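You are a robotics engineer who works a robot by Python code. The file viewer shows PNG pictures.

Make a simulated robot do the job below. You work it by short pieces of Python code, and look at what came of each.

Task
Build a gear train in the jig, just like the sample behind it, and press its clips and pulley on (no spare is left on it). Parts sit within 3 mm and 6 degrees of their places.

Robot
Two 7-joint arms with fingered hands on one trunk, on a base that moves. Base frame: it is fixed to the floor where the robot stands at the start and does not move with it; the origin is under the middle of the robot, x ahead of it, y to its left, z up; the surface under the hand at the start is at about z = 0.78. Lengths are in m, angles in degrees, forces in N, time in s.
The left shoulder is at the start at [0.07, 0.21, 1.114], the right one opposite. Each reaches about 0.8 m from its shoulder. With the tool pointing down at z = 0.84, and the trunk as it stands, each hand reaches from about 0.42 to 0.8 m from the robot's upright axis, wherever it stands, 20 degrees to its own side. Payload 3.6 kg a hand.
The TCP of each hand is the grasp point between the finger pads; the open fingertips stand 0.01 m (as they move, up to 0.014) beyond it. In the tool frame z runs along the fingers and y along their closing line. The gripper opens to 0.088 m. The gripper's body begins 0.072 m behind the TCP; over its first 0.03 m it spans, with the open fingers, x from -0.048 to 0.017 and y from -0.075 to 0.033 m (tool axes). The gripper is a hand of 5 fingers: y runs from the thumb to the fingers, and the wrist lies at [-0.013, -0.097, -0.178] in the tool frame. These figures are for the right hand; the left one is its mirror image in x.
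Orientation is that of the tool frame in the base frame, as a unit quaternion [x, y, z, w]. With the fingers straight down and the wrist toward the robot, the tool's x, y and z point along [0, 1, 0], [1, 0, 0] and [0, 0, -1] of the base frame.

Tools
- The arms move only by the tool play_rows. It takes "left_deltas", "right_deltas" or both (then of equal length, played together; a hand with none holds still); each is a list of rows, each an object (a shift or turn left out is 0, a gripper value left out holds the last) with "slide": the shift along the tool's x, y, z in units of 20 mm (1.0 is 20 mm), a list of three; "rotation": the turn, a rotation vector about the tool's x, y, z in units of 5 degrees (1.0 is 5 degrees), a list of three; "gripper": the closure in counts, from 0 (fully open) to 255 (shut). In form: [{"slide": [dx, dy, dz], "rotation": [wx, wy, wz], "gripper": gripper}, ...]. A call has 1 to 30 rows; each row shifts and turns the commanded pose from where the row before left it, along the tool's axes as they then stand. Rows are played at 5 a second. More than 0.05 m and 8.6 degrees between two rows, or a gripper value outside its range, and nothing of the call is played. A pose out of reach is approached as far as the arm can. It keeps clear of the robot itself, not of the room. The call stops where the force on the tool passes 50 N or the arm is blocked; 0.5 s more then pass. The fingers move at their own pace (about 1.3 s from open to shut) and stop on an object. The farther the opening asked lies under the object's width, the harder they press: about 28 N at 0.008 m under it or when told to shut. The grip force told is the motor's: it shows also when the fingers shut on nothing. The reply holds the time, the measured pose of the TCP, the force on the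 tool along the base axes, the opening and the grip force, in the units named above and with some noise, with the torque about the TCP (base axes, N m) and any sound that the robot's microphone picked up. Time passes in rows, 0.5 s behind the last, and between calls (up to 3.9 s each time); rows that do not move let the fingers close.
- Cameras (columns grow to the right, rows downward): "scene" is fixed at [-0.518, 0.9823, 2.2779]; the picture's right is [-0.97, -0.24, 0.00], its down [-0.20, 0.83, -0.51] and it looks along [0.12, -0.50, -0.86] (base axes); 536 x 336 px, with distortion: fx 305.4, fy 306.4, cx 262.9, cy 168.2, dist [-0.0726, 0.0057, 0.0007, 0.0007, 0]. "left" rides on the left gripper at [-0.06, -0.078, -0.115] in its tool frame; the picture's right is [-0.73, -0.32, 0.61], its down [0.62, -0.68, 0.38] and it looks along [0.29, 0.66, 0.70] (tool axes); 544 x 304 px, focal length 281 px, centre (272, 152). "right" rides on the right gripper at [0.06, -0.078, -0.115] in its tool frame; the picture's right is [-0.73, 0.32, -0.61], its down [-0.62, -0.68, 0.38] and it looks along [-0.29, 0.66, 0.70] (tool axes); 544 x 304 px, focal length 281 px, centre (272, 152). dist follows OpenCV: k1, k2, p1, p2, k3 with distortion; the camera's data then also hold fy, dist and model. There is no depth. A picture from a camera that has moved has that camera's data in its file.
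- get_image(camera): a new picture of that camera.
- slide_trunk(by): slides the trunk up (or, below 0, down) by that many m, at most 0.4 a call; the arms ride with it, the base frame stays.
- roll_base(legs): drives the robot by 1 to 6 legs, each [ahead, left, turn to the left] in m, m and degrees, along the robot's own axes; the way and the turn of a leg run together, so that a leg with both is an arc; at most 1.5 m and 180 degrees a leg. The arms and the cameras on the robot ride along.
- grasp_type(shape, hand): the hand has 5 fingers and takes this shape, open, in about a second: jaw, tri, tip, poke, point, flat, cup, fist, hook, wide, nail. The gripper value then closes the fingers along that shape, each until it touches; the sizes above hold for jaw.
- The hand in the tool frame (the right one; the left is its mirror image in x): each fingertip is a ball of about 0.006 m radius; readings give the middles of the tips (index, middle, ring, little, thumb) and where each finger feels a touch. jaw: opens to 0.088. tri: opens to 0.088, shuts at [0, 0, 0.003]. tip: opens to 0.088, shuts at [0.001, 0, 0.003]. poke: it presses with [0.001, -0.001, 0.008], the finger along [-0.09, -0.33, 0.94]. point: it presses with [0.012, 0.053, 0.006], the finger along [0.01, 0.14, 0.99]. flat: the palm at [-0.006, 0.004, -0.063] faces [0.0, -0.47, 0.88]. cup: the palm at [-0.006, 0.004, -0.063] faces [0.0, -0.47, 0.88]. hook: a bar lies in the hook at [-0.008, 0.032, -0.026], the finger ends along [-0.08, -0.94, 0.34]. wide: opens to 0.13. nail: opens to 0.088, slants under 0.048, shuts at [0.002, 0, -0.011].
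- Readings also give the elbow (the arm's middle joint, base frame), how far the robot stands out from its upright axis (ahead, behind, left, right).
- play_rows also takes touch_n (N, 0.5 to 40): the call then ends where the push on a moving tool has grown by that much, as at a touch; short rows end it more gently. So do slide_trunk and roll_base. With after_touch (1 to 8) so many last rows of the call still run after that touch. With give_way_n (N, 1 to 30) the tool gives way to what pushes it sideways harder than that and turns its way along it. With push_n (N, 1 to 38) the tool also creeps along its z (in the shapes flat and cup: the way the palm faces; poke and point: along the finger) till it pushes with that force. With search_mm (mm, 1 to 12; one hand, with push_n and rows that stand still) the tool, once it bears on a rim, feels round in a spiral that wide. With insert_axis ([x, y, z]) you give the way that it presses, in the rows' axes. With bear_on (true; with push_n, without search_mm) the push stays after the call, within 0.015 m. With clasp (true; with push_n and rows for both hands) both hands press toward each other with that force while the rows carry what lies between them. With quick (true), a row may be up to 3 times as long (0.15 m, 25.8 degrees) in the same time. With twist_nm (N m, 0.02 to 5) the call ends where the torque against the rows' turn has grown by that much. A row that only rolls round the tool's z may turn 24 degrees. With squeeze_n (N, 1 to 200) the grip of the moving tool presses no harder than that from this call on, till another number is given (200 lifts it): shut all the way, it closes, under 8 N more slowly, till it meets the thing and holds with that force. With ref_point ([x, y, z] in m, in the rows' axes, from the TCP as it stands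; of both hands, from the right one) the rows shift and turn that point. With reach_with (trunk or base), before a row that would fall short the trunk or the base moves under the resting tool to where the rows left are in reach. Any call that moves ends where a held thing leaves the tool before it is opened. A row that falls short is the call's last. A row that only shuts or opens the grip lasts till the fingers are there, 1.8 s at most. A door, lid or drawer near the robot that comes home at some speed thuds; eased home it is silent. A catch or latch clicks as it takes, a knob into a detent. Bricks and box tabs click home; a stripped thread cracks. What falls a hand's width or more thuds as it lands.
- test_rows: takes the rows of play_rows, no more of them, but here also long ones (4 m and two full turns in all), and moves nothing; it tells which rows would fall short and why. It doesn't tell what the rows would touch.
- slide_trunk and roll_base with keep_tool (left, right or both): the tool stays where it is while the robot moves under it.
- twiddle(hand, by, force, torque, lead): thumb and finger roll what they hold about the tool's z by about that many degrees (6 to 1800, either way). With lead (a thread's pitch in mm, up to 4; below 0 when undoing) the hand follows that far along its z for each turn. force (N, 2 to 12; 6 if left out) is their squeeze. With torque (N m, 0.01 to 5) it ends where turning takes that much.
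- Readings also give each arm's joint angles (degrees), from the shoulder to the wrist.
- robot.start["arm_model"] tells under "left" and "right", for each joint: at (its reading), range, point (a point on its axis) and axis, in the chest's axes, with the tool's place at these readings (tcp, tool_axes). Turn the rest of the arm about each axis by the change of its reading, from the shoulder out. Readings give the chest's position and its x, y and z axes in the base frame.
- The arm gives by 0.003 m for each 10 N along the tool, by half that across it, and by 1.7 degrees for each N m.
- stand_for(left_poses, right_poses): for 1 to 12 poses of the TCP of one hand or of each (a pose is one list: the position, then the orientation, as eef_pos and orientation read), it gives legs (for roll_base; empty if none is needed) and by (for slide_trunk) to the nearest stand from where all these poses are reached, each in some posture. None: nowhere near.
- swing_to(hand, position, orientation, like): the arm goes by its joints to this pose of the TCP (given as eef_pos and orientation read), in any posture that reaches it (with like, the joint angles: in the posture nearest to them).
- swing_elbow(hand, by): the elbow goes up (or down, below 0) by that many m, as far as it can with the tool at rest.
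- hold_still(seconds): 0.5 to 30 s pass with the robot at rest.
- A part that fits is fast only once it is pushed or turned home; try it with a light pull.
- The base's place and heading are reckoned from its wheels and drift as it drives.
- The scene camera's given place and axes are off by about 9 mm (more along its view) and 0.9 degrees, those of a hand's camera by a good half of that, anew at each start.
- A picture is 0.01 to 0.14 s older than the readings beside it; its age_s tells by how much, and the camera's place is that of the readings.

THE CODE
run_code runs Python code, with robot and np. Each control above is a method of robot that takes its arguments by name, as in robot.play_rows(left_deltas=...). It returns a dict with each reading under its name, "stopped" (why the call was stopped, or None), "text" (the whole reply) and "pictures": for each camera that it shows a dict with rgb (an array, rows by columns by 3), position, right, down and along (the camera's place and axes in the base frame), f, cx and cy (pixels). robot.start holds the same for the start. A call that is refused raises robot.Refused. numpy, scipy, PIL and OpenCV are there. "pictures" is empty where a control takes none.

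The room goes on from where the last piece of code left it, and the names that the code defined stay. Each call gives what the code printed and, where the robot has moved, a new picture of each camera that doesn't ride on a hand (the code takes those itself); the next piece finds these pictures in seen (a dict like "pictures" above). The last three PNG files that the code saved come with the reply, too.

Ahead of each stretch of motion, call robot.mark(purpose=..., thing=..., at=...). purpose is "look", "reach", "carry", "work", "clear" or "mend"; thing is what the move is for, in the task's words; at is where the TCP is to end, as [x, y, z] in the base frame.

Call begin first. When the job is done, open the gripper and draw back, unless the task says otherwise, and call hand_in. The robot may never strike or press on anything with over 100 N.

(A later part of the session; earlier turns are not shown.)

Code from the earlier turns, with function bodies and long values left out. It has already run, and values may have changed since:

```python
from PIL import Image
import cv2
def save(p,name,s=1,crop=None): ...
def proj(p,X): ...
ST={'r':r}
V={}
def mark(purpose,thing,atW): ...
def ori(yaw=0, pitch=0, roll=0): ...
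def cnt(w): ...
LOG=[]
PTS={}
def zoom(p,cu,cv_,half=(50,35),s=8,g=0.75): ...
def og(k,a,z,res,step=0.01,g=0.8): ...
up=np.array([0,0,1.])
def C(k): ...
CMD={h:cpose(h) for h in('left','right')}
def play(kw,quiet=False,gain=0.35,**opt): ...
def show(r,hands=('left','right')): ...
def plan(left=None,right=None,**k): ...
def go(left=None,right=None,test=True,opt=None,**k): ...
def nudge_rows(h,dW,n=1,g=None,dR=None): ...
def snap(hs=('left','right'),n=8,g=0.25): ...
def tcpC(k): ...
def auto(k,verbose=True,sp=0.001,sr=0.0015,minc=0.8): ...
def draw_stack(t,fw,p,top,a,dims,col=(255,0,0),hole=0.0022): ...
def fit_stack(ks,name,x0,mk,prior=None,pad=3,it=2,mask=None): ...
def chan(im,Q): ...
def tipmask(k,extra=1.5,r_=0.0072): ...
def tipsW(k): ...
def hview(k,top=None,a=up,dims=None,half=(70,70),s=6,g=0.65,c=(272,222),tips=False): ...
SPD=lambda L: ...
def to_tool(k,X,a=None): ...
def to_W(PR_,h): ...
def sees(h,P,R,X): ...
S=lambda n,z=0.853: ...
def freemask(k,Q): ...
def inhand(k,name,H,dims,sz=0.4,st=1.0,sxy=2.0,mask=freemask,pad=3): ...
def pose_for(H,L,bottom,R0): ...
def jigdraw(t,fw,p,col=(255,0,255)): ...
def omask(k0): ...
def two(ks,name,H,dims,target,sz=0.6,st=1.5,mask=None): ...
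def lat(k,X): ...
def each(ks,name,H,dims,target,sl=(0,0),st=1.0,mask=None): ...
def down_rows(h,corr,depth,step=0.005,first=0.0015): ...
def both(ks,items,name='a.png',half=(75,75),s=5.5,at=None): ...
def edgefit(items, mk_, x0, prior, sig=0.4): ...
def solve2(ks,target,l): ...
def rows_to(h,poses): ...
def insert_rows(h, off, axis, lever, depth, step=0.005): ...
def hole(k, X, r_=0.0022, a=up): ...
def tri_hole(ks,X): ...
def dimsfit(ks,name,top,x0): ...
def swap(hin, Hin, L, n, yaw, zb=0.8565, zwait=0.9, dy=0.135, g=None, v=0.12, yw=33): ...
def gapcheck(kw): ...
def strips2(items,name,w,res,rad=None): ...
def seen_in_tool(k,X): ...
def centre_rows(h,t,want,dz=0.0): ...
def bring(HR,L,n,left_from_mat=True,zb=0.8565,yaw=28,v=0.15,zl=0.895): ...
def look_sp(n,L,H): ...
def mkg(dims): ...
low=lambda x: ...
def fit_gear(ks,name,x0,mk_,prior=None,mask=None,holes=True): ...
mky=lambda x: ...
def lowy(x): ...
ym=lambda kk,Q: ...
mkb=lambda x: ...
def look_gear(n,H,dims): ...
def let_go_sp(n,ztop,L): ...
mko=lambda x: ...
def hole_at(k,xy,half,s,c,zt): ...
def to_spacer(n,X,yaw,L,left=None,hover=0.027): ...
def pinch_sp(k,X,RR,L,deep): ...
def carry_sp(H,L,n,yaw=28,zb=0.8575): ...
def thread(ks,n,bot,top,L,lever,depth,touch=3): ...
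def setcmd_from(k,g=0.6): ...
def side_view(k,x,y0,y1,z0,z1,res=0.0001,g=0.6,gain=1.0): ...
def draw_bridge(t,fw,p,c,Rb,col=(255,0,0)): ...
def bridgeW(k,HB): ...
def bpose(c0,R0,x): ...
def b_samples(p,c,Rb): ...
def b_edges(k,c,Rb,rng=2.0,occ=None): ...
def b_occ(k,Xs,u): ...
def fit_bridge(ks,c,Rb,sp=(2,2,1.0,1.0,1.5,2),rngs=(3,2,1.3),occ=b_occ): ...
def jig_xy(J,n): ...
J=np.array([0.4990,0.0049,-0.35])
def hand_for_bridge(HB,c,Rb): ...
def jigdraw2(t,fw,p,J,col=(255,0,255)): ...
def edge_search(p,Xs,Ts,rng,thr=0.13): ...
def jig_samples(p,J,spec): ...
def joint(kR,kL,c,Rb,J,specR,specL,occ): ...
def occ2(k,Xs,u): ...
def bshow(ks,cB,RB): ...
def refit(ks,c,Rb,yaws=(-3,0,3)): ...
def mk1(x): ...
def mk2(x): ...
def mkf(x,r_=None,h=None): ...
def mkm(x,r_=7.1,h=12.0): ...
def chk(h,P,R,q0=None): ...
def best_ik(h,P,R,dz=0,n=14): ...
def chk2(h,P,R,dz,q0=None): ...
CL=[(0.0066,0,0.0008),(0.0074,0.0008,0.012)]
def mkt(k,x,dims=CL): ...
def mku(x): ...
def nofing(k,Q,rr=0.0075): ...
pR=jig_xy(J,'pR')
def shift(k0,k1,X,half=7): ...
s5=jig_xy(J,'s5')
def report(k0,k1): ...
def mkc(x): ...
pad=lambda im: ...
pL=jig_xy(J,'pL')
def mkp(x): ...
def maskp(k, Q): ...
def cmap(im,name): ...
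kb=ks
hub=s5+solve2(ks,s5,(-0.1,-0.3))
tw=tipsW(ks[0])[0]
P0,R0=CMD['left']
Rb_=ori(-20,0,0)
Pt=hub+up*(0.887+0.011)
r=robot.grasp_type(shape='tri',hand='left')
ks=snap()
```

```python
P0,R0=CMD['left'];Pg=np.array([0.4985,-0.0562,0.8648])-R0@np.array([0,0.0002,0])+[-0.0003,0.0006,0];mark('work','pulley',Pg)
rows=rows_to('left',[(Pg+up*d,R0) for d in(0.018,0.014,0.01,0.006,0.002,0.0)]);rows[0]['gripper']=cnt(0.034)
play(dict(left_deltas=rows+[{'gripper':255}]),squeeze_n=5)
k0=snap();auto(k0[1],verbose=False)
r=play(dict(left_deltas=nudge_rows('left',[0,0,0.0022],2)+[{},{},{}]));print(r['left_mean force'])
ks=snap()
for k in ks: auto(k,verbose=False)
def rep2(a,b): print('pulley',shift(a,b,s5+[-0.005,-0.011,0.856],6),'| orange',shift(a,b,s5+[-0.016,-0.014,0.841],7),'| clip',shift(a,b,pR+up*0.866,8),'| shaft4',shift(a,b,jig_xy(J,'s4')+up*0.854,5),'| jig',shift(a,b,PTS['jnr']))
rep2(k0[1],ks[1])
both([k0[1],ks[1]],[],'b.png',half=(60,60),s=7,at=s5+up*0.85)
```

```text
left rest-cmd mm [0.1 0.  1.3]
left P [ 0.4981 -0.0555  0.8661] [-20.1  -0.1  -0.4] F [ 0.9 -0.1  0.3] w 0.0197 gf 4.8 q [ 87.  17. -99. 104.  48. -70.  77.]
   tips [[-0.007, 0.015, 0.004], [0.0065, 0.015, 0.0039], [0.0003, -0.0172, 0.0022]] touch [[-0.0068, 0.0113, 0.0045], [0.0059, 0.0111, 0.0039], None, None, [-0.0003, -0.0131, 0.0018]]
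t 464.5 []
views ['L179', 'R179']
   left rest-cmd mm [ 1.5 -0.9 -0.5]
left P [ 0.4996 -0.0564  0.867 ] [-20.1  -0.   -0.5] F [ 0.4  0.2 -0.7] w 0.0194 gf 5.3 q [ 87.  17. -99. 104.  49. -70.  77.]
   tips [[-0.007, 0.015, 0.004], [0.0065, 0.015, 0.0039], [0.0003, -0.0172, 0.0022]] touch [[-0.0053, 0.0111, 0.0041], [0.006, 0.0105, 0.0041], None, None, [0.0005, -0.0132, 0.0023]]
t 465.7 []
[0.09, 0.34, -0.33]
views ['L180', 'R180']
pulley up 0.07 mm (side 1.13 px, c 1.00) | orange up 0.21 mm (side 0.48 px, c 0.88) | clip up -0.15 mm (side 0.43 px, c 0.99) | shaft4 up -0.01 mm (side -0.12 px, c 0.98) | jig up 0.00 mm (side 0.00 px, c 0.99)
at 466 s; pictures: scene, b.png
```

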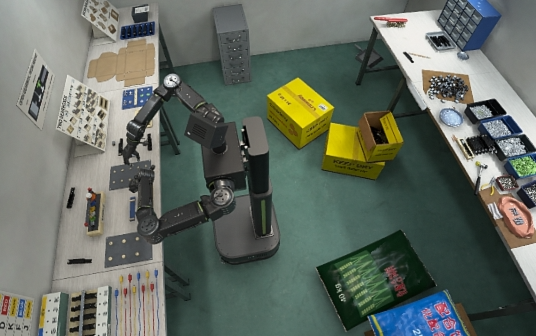

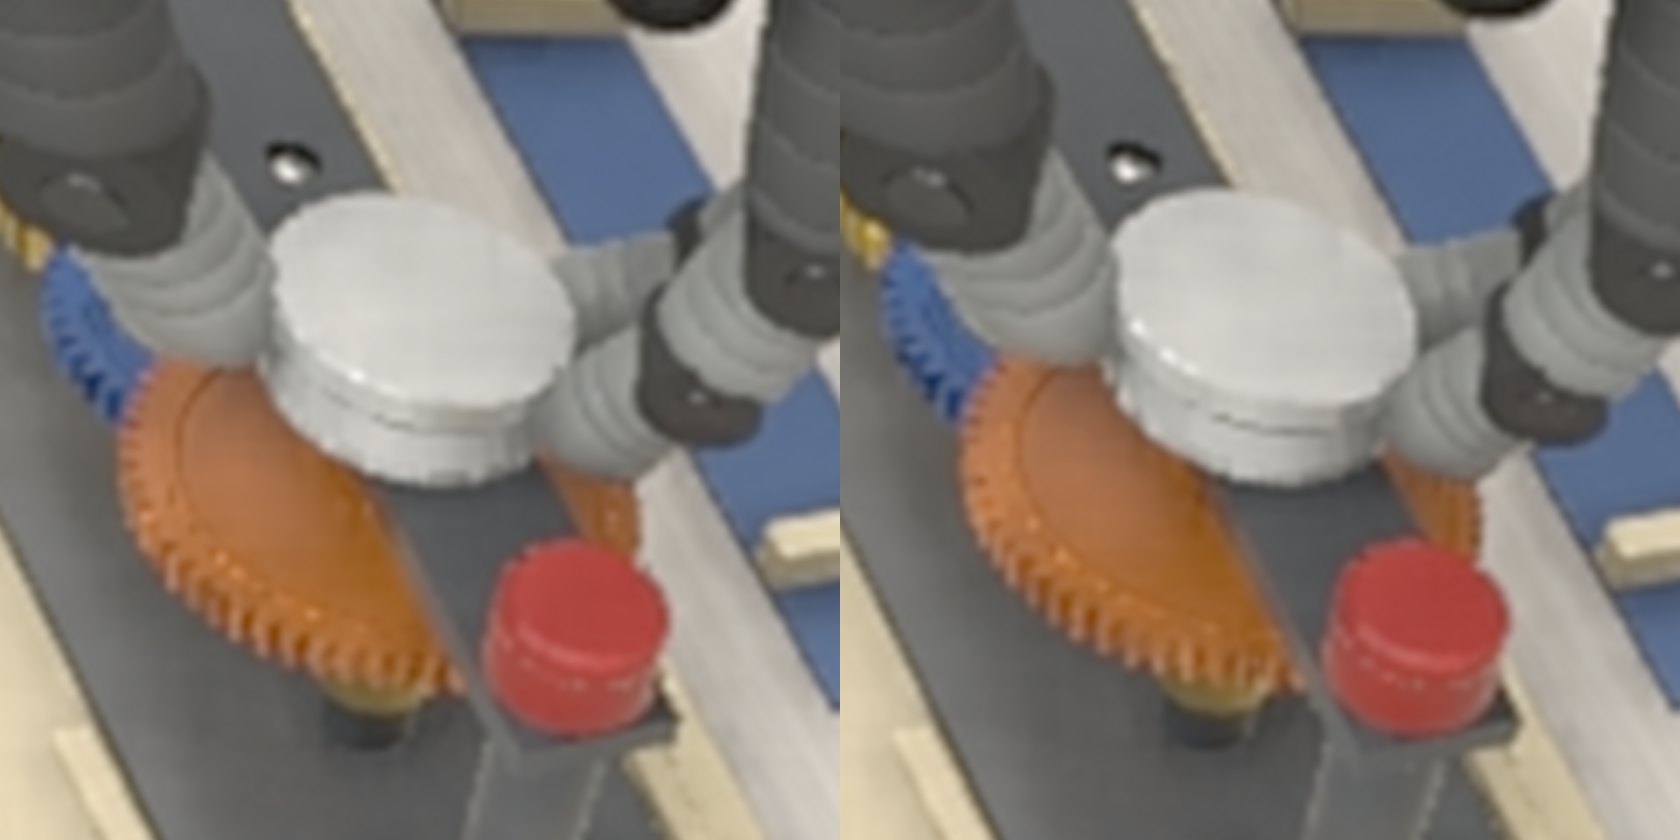

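```python
r=play(dict(left_deltas=nudge_rows('left',[-0.0006,0.0004,0.002],2)+[{},{},{}]));print(r['left_mean force'])
ks=snap()
for k in ks: auto(k,verbose=False)
rep2(k0[1],ks[1])
both([k0[1],ks[1]],[],'b.png',half=(60,60),s=7,at=s5+up*0.85)
```

```text
left rest-cmd mm [-0.6  0.6 -1.3]
left P [ 0.4974 -0.0548  0.868 ] [-20.   -0.   -0.5] F [ 0.8 -0.  -1.6] w 0.019 gf 4.7 q [ 87.  17. -99. 104.  49. -70.  77.]
   tips [[-0.007, 0.015, 0.004], [0.0065, 0.015, 0.0039], [0.0003, -0.0172, 0.0022]] touch [[-0.0063, 0.0121, 0.0037], [0.0061, 0.011, 0.004], None, None, [0.001, -0.0133, 0.0023]]
t 466.8 []
[0.2, 0.12, -1.79]
views ['L181', 'R181']
pulley up 2.00 mm (side -1.95 px, c 1.00) | orange up 3.30 mm (side -5.19 px, c 0.82) | clip up 1.11 mm (side -1.47 px, c 0.97) | shaft4 up 1.70 mm (side -1.90 px, c 0.89) | jig up -0.02 mm (side -0.12 px, c 0.99)
at 467 s; pictures: scene, b.png
```

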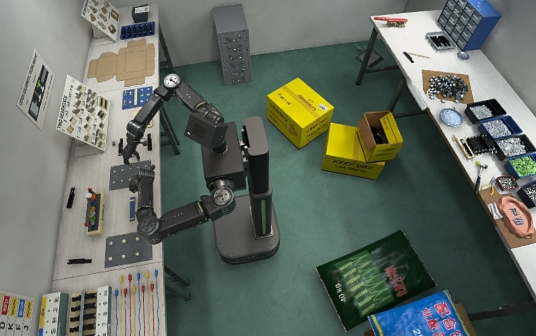

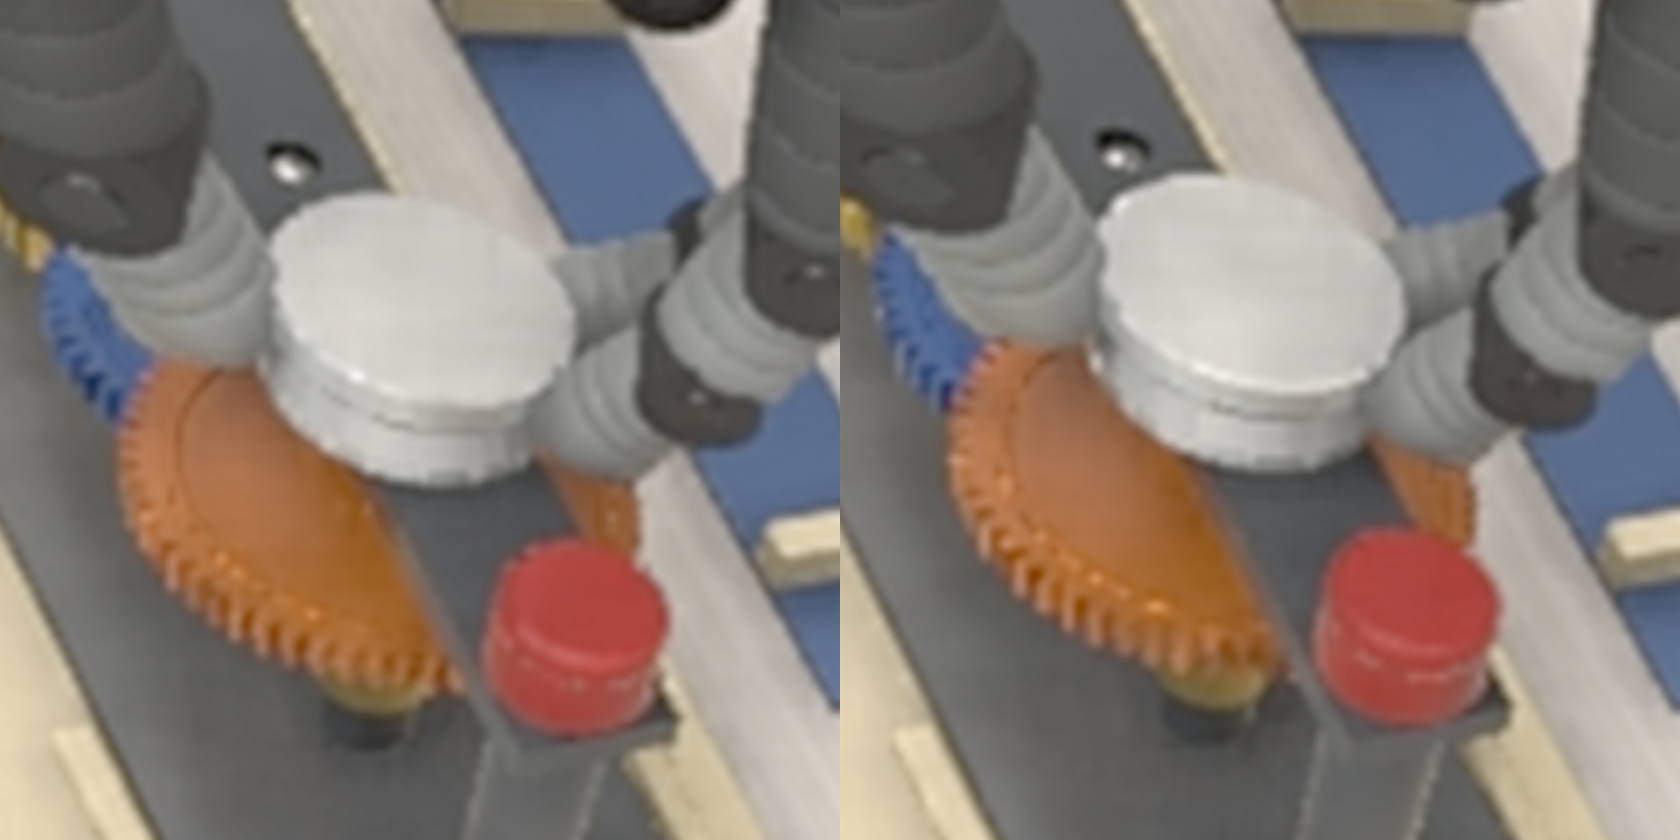

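```python
mark('work','pulley',hub+up*0.865)
r=play(dict(left_deltas=nudge_rows('left',[0.0004,-0.0003,-0.004],3)+[{}]))
ks=snap(('right',));auto(ks[0],verbose=False);rep2(k0[1],ks[0])
for P_,R_ in[([0.47,0.17,0.93],ori(-25,15,0)),([0.46,0.15,0.92],ori(-25,20,0)),([0.45,0.16,0.92],ori(-20,25,0))]:
    print(chk('left',P_,R_),[sees('left',P_,R_,X) for X in(pL+up*0.86,pR+up*0.86,jig_xy(J,'s1')+up*0.79)])
for P_,R_ in[([0.47,-0.17,0.93],ori(25,15,0)),([0.46,-0.17,0.92],ori(25,20,0))]:
    print(chk('right',P_,R_),[sees('right',P_,R_,X) for X in(pL+up*0.86,pR+up*0.86,jig_xy(J,'s5')+up*0.79)])
```

```text
left rest-cmd mm [1.  0.7 0.1]
left P [ 0.4992 -0.0548  0.8649] [-20.1  -0.1  -0.4] F [0.8 0.1 0. ] w 0.019 gf 4.4 q [ 87.  17. -99. 104.  48. -70.  77.]
   tips [[-0.007, 0.015, 0.004], [0.0065, 0.015, 0.0039], [0.0003, -0.0172, 0.0022]] touch [[-0.0054, 0.0106, 0.0042], [0.0068, 0.0118, 0.0036], None, None, [0.0009, -0.0125, 0.0013]]
t 467.8 []
views ['R182']
pulley up 0.11 mm (side -0.14 px, c 1.00) | orange up -0.38 mm (side -0.60 px, c 0.71) | clip up 0.15 mm (side -0.43 px, c 0.98) | shaft4 up 0.34 mm (side -0.40 px, c 0.98) | jig up 0.00 mm (side 0.00 px, c 0.99)
[ 72.  70. -79. 134.  43. -52.  52.] err 0.0 mm 0.0 deg margin 10 ['uv [371. 156.] dist 0.228 az -21 el 45', 'uv [506. -32.] dist 0.333 az -59 el 29', 'uv [443. 151.] dist 0.297 az -37 el 51']
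[ 63.  69. -75. 138.  30. -52.  60.] err 0.0 mm 0.0 deg margin 6 ['uv [347. 174.] dist 0.223 az -14 el 39', 'uv [485.  -8.] dist 0.320 az -55 el 26', 'uv [427. 171.] dist 0.285 az -30 el 48']
[ 53.  71. -69. 143.  17. -55.  68.] err 0.0 mm 0.0 deg margin 1 ['uv [360. 167.] dist 0.228 az -13 el 35', 'uv [521. -13.] dist 0.324 az -52 el 24', 'uv [447. 171.] dist 0.288 az -28 el 44']
[  79.   70.  -86.  134. -137.   51. -126.] err 0.0 mm 0.0 deg margin 10 ['uv [ 34. -40.] dist 0.341 az 60 el 28', 'uv [164. 147.] dist 0.230 az 25 el 44', 'uv [105. 159.] dist 0.294 az 35 el 52']
[  59.   72.  -70.  138. -147.   50. -125.] err 0.0 mm 0.0 deg margin 6 ['uv [ 42. -33.] dist 0.343 az 58 el 24', 'uv [173. 145.] dist 0.230 az 24 el 38', 'uv [109. 162.] dist 0.290 az 33 el 47']
at 468 s; pictures: scene
```

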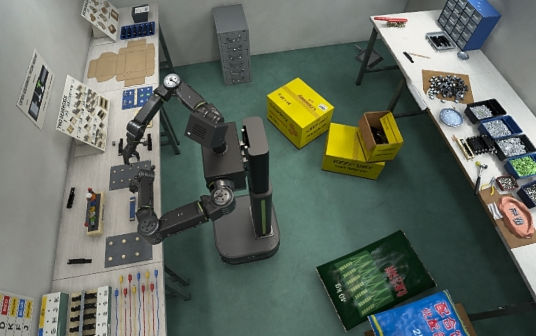

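```python
PLf=np.array([0.475,0.19,0.95]);PRf=np.array([0.475,-0.20,0.95]);mark('clear','pulley',PLf)
play(dict(left_deltas=[{'gripper':cnt(0.04)}]))
P0,R0=CMD['left']
kw=plan(left=[(P0+up*0.06,R0),(PLf,ori(-30,14,0))],right=[(PRf,ori(30,14,0))],v=0.16,rad=0.03,gl=0,gr=0,gat=3)
t=robot.test_rows(**kw)['text'];print(t[:40],gapcheck(kw),[i for i,x in enumerate(kw['left_deltas']) if 'gripper' in x])
if t.startswith('every'):
    play(kw)
    ks=snap()
    for k in ks: auto(k)
    save(C(ks[0]),'a.png',3);save(C(ks[1]),'b.png',3)
```

```text
left rest-cmd mm [ 0.6  0.5 -0.3]
left P [ 0.4992 -0.0548  0.8646] [-20.1  -0.   -0.5] F [-1.4 -0.2 -0.1] w 0.0391 gf 0.0 q [ 87.  17. -99. 104.  48. -70.  77.]
t 469.4 []
every row is in reach
left fingertips at [141, 141, 142, 152, 177, 206, 236, 265, 294, 324, 352, 373, 385, 390] [13]
   left rest-cmd mm [-3.8 -0.4  0.7]   right rest-cmd mm [ 0.5 -0.9 -0.8]
left P [0.4712 0.1896 0.9507] [-29.9  -0.   13.8] F [-0.1  0.8  0.8] w 0.086 gf 0.0 q [  98.   74. -100.  132.   58.  -44.   43.]
right P [ 0.4755 -0.2009  0.9492] [30.2 -0.  14.3] F [-0.1  0.  -0.6] w 0.0867 gf 0.1 q [ 105.   75. -109.  130. -120.   39. -140.]
t 473.5 []
views ['L183', 'R183']
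L183 fix [-0.1  0.3 -0.6  0.3  0.4  0.3] {'jfl': (0.88, 0.2), 'jnl': (0.87, 0.1), 'mLnr': (0.95, 0.1)}
R183 fix [-0.5  0.   0.4  0.5 -0.1  2.6] {'jfr': (0.96, 0.2), 'jnr': (0.89, 0.2), 'mLfr': (0.91, 0.3), 'mRfl': (0.86, 0.1), 'mRnl': (0.97, 0.2)}
at 473 s; pictures: scene, a.png, b.png
```

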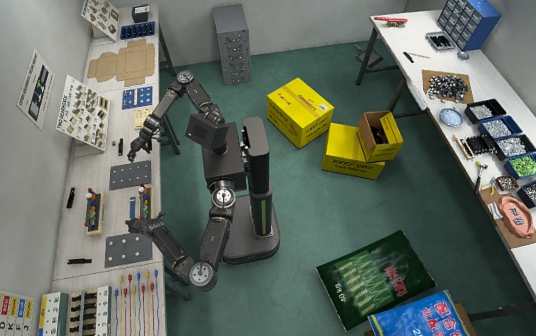

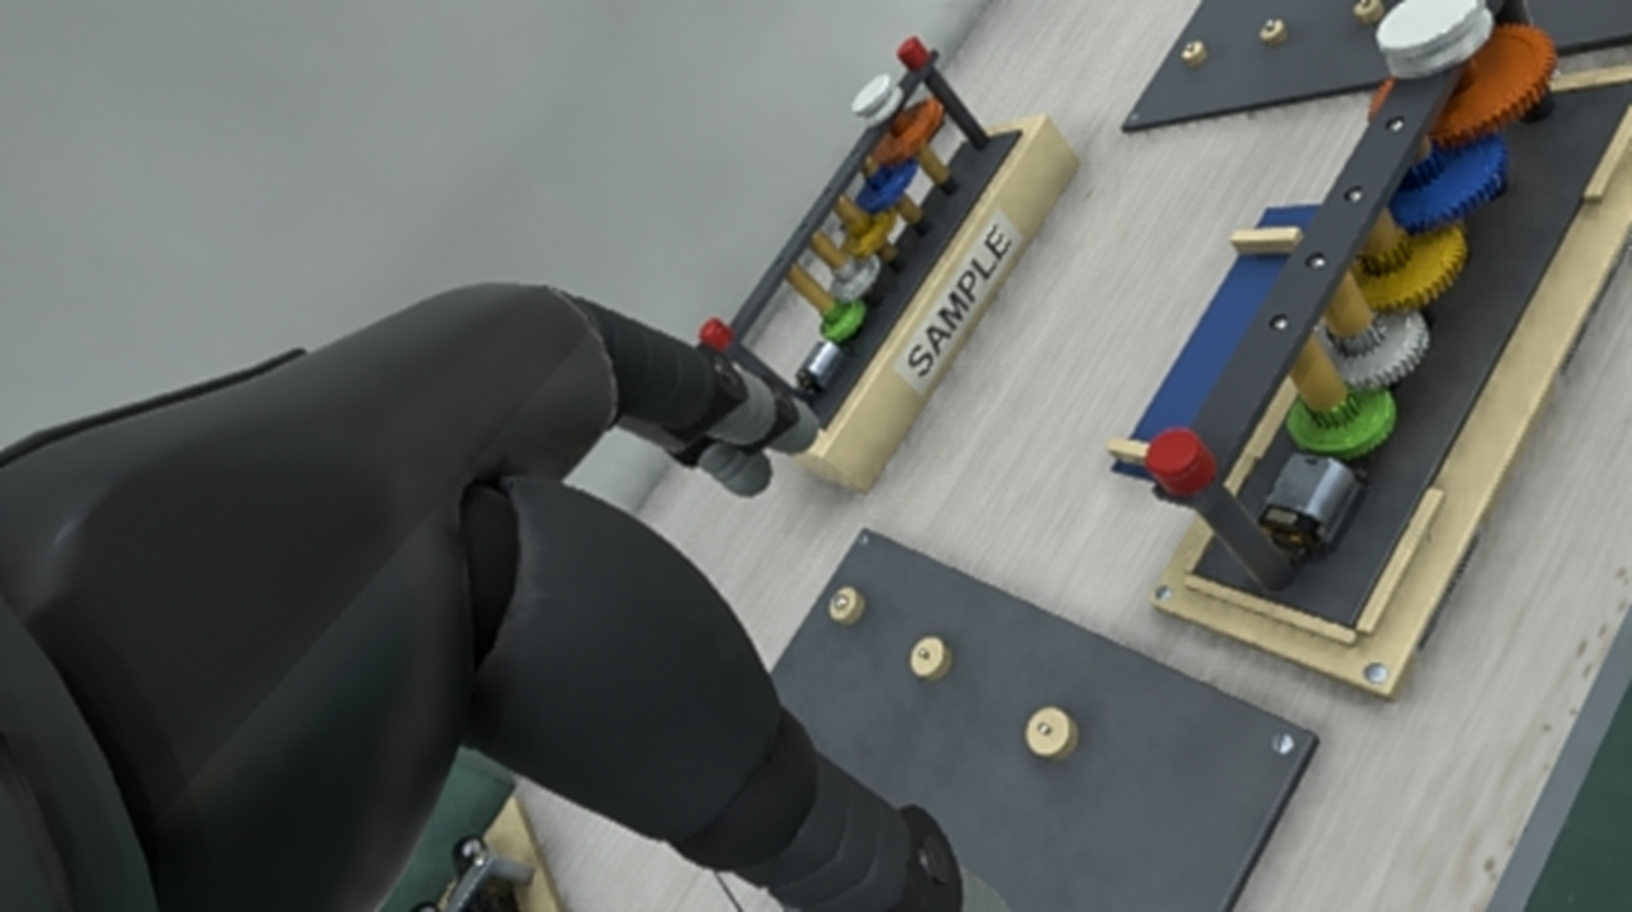

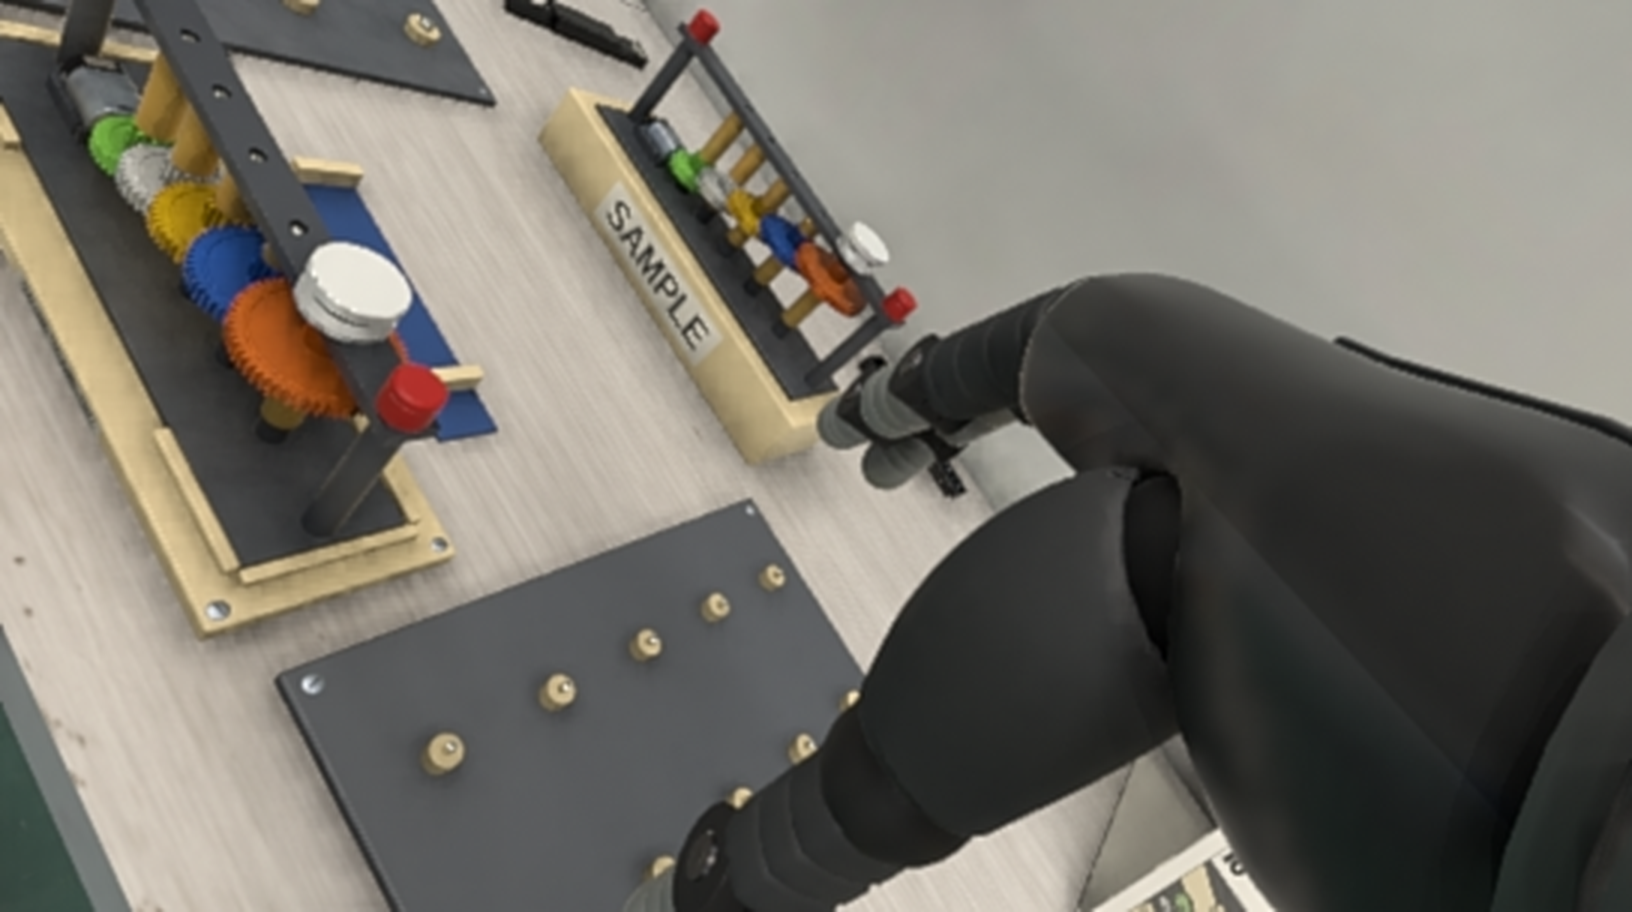

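```python
for n,k_ in(('pL',['L183','R163']),('pR',['R183','R178'])):
    xx,_=fit_stack(k_[:1],'red',np.r_[jig_xy(J,n)[:2]*1000,866],mkc,prior=lambda x:(x[:2]-jig_xy(J,n)[:2]*1000)/0.7,it=3);print(n,np.round(xx,1))
ims=[]
for k in('L149','L183'):
    ims.append(og(k,(0.455,0.545,0.0,0.135),0.803,0.00017,0.02))
a=np.hstack(ims)
ims=[]
for k in('R167','R183'):
    ims.append(og(k,(0.455,0.545,-0.125,0.01),0.79,0.00017,0.02))
Image.fromarray(np.vstack([a,np.hstack(ims)])).save('a.png')
p=C('L183');t1,_,_=zoom(p,455,120,(85,115),4.5,0.7);t2,_,_=zoom(p,295,85,(60,81.2),4.5*115/81.2,0.7)
H_=min(t1.shape[0],t2.shape[0]);Image.fromarray(np.hstack([t2[:H_],t1[:H_]])).save('b.png')
s0=V['S0']['rgb'];s1=robot.get_image(camera='scene');s1=(s1['pictures']['scene'] if 'pictures' in s1 else s1)['rgb']
Image.fromarray(np.hstack([cv2.resize(np.asarray(s,np.uint8)[0:336,20:220],None,fx=3,fy=3,interpolation=cv2.INTER_LANCZOS4) for s in(s0,s1)])).save('c.png')
```

```text
pL [496.6 103.  869.4]
pR [490.  -96.4 876.4]
at 473 s; pictures: a.png, b.png, c.png
```

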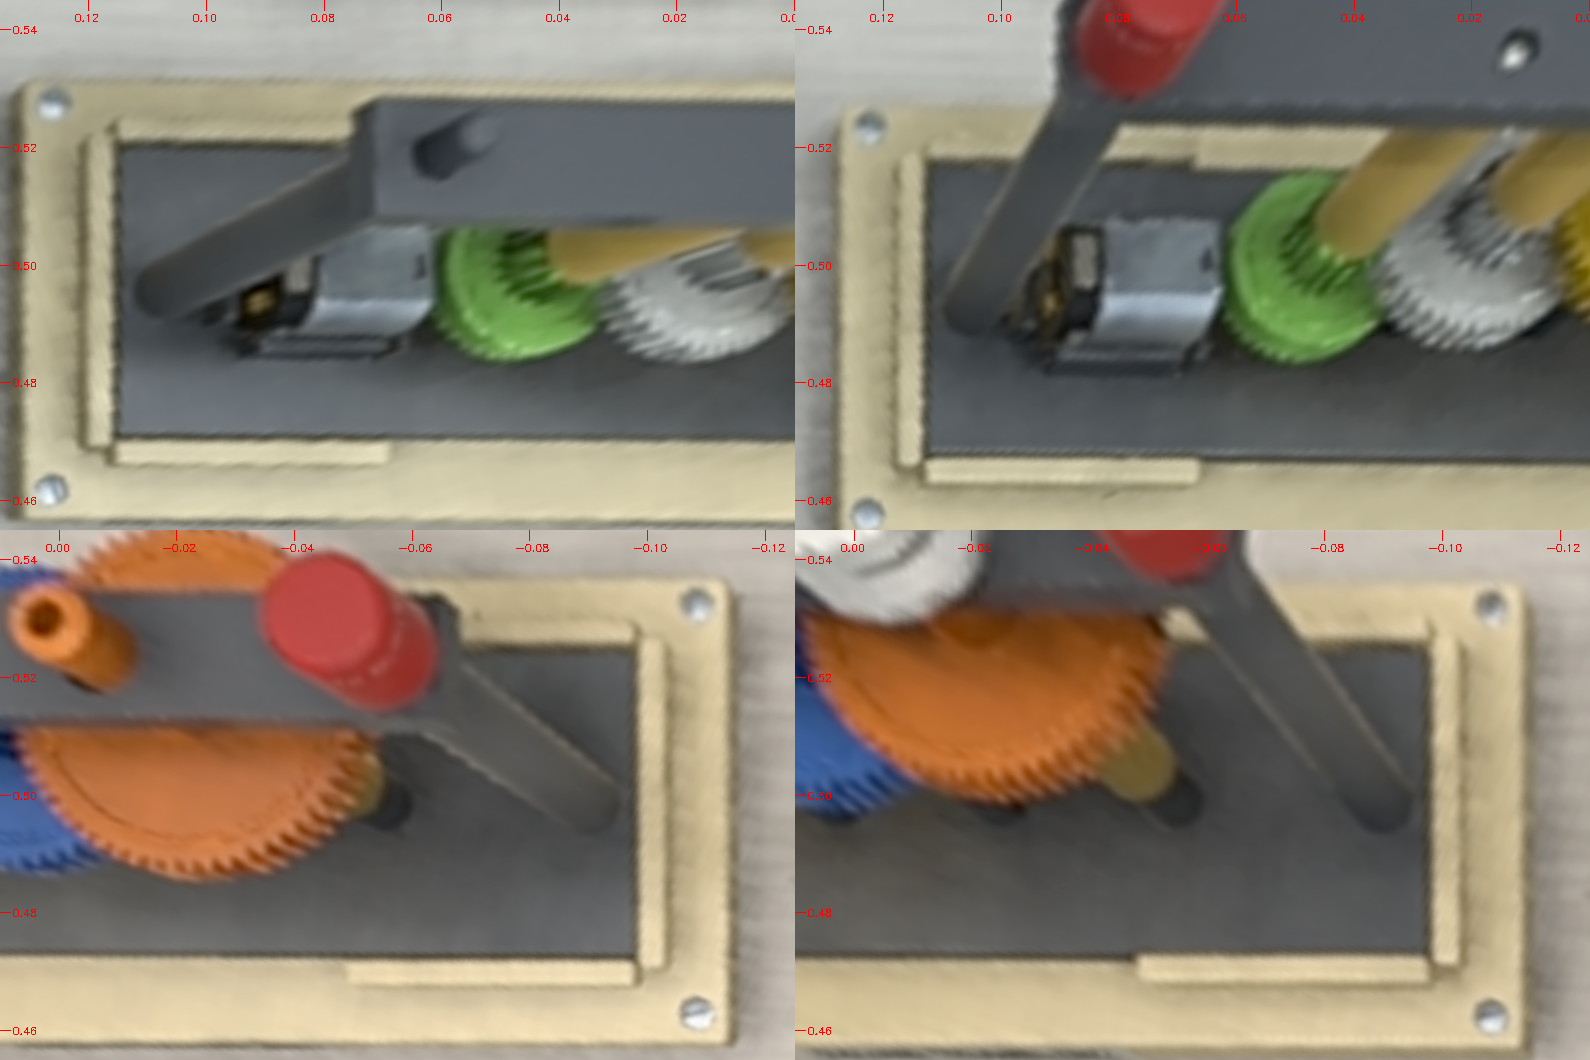

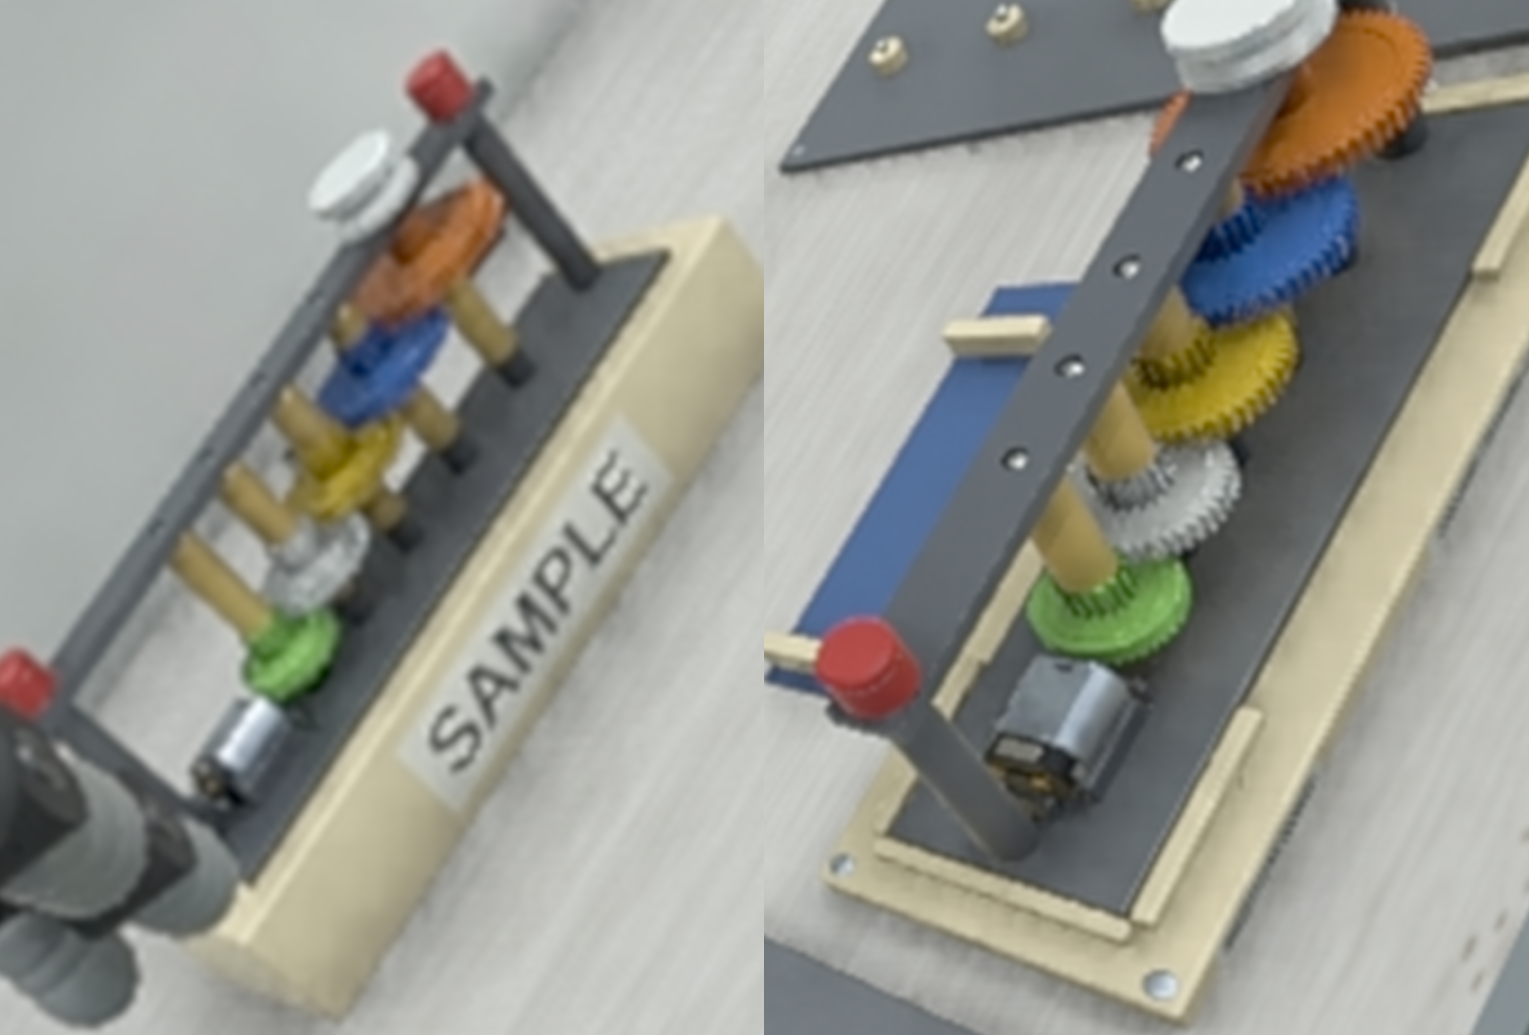

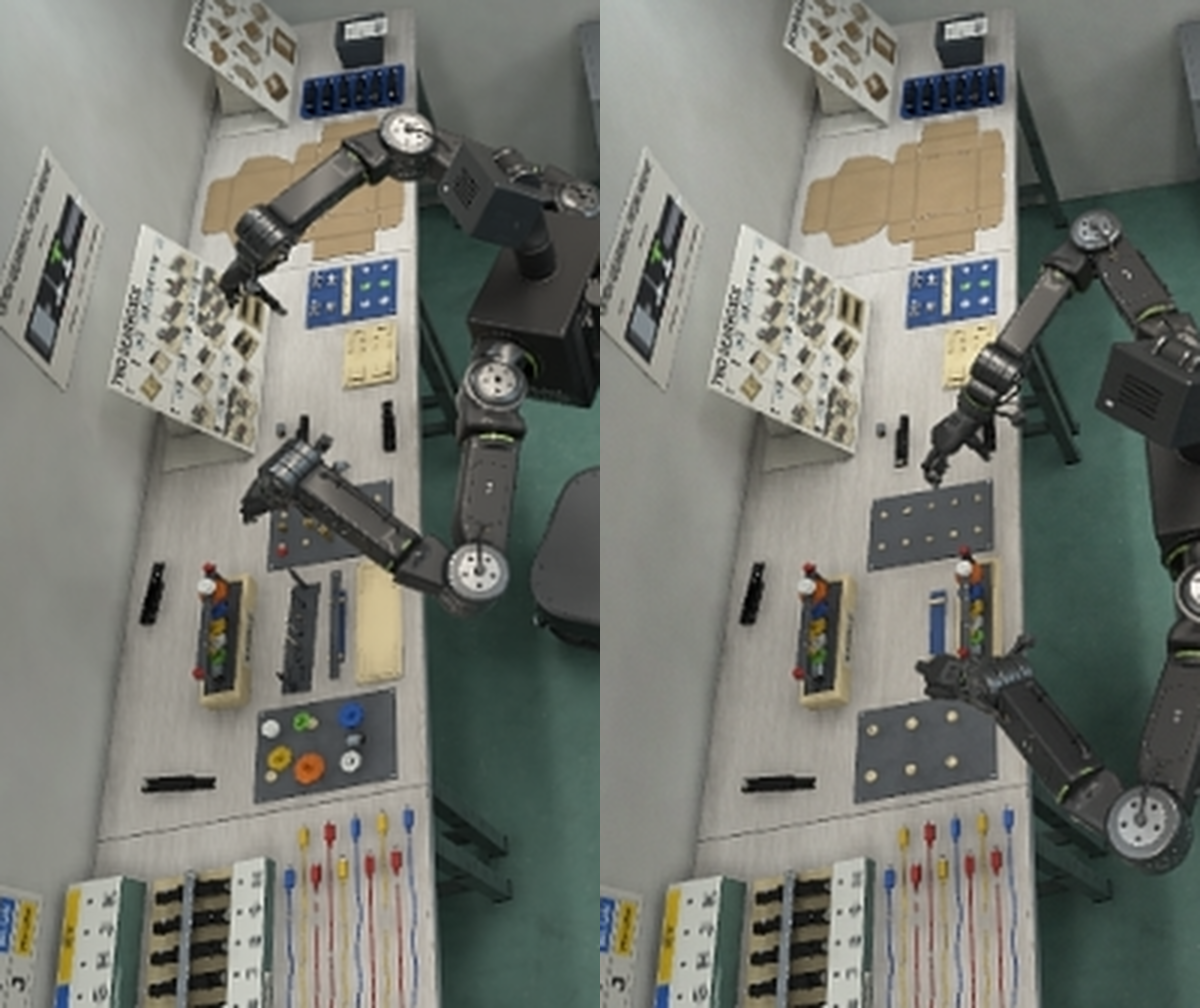

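```python
ims=[]
for n,k in(('pL','L183'),('pR','R183')):
    c=jig_xy(J,n);p=C(k);u=proj(p,c+up*0.86);t,fw,bw=zoom(p,u[0],u[1],(25,25),9,0.7);draw_stack(t,fw,p,c+up*0.8657,up,CL,col=(0,255,0),hole=0);ims.append(t)
p=C('R183');u=proj(p,s5+up*0.86);t,fw,bw=zoom(p,u[0],u[1],(25,25),9,0.9);draw_stack(t,fw,p,s5+up*0.8662,up,[(0.0128,0,0.012)],col=(0,255,0),hole=0);ims.append(t)
Image.fromarray(np.hstack(ims)).save('a.png')
Xs=np.array([0.757,0.075,0.822]);cand=[]
for k in V:
    if k[0] not in 'LR' or not k[1:].isdigit(): continue
    p=C(k)
    if (Xs-p['position'])@p['along']<0.03: continue
    u=proj(p,Xs);d=np.linalg.norm(Xs-p['position'])
    if 20<u[0]<524 and 20<u[1]<284: cand.append((d,k))
cand.sort();print([(k,round(float(d),2)) for d,k in cand[:14]])
ims=[]
for d,k in cand[:14:2][:7]:
    p=C(k);u=proj(p,Xs);hf=0.028*281/d;t,_,_=zoom(p,u[0],u[1],(hf,hf),200/hf,0.6);t=cv2.resize(t,(400,400));cv2.putText(t,k,(5,15),0,0.5,(255,255,0));ims.append(t)
p=C('L183');Xm=np.array([0.4995,0.076,0.80]);u=proj(p,Xm);hf=0.028*281/np.linalg.norm(Xm-p['position']);t,_,_=zoom(p,u[0],u[1],(hf,hf),200/hf,0.6);ims.append(cv2.resize(t,(400,400)))
Image.fromarray(np.vstack([np.hstack(ims[:4]),np.hstack(ims[4:8])])).save('b.png')
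```

```text
[('L167', 0.22), ('L4', 0.24), ('L5', 0.24), ('L3', 0.26), ('L67', 0.27), ('L69', 0.29), ('L70', 0.3), ('L72', 0.31), ('L73', 0.31), ('L71', 0.31), ('L66', 0.32), ('L11', 0.34), ('L12', 0.34), ('L83', 0.34)]
at 473 s; pictures: a.png, b.png
```

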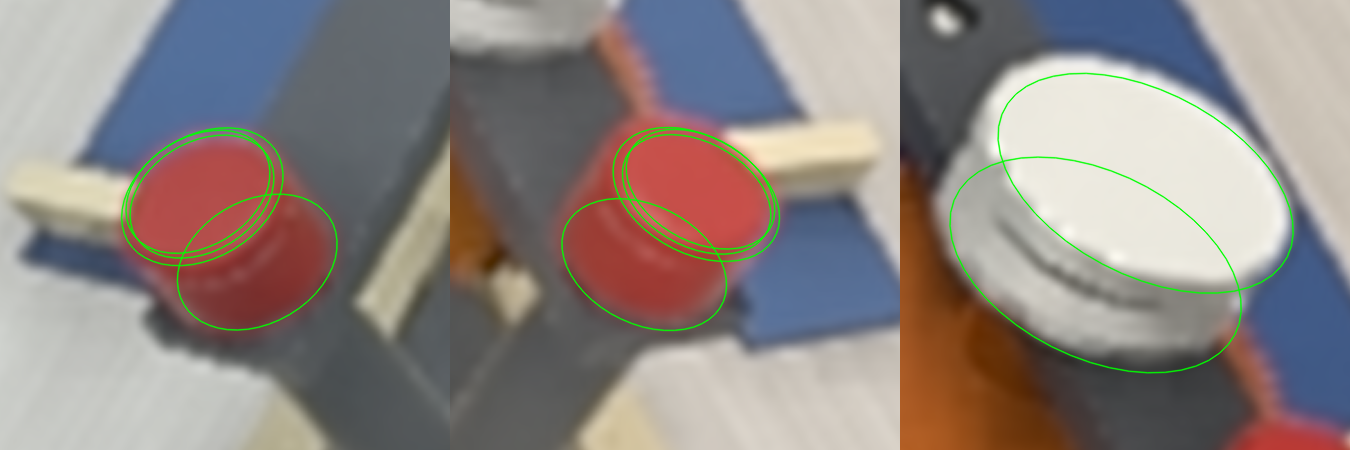

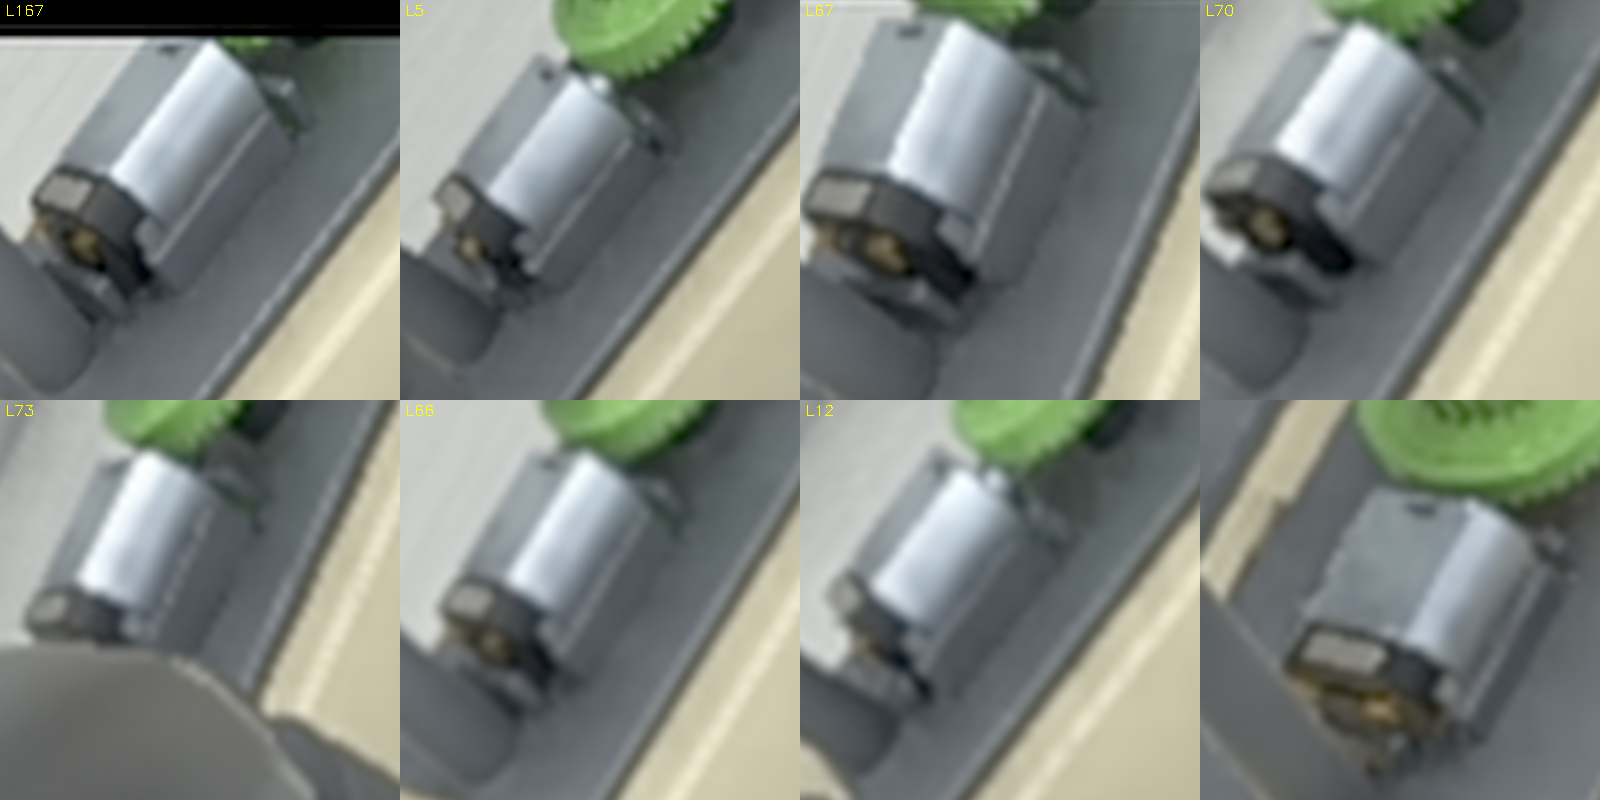

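Request:
hand_in()

```text
Handed in.
```

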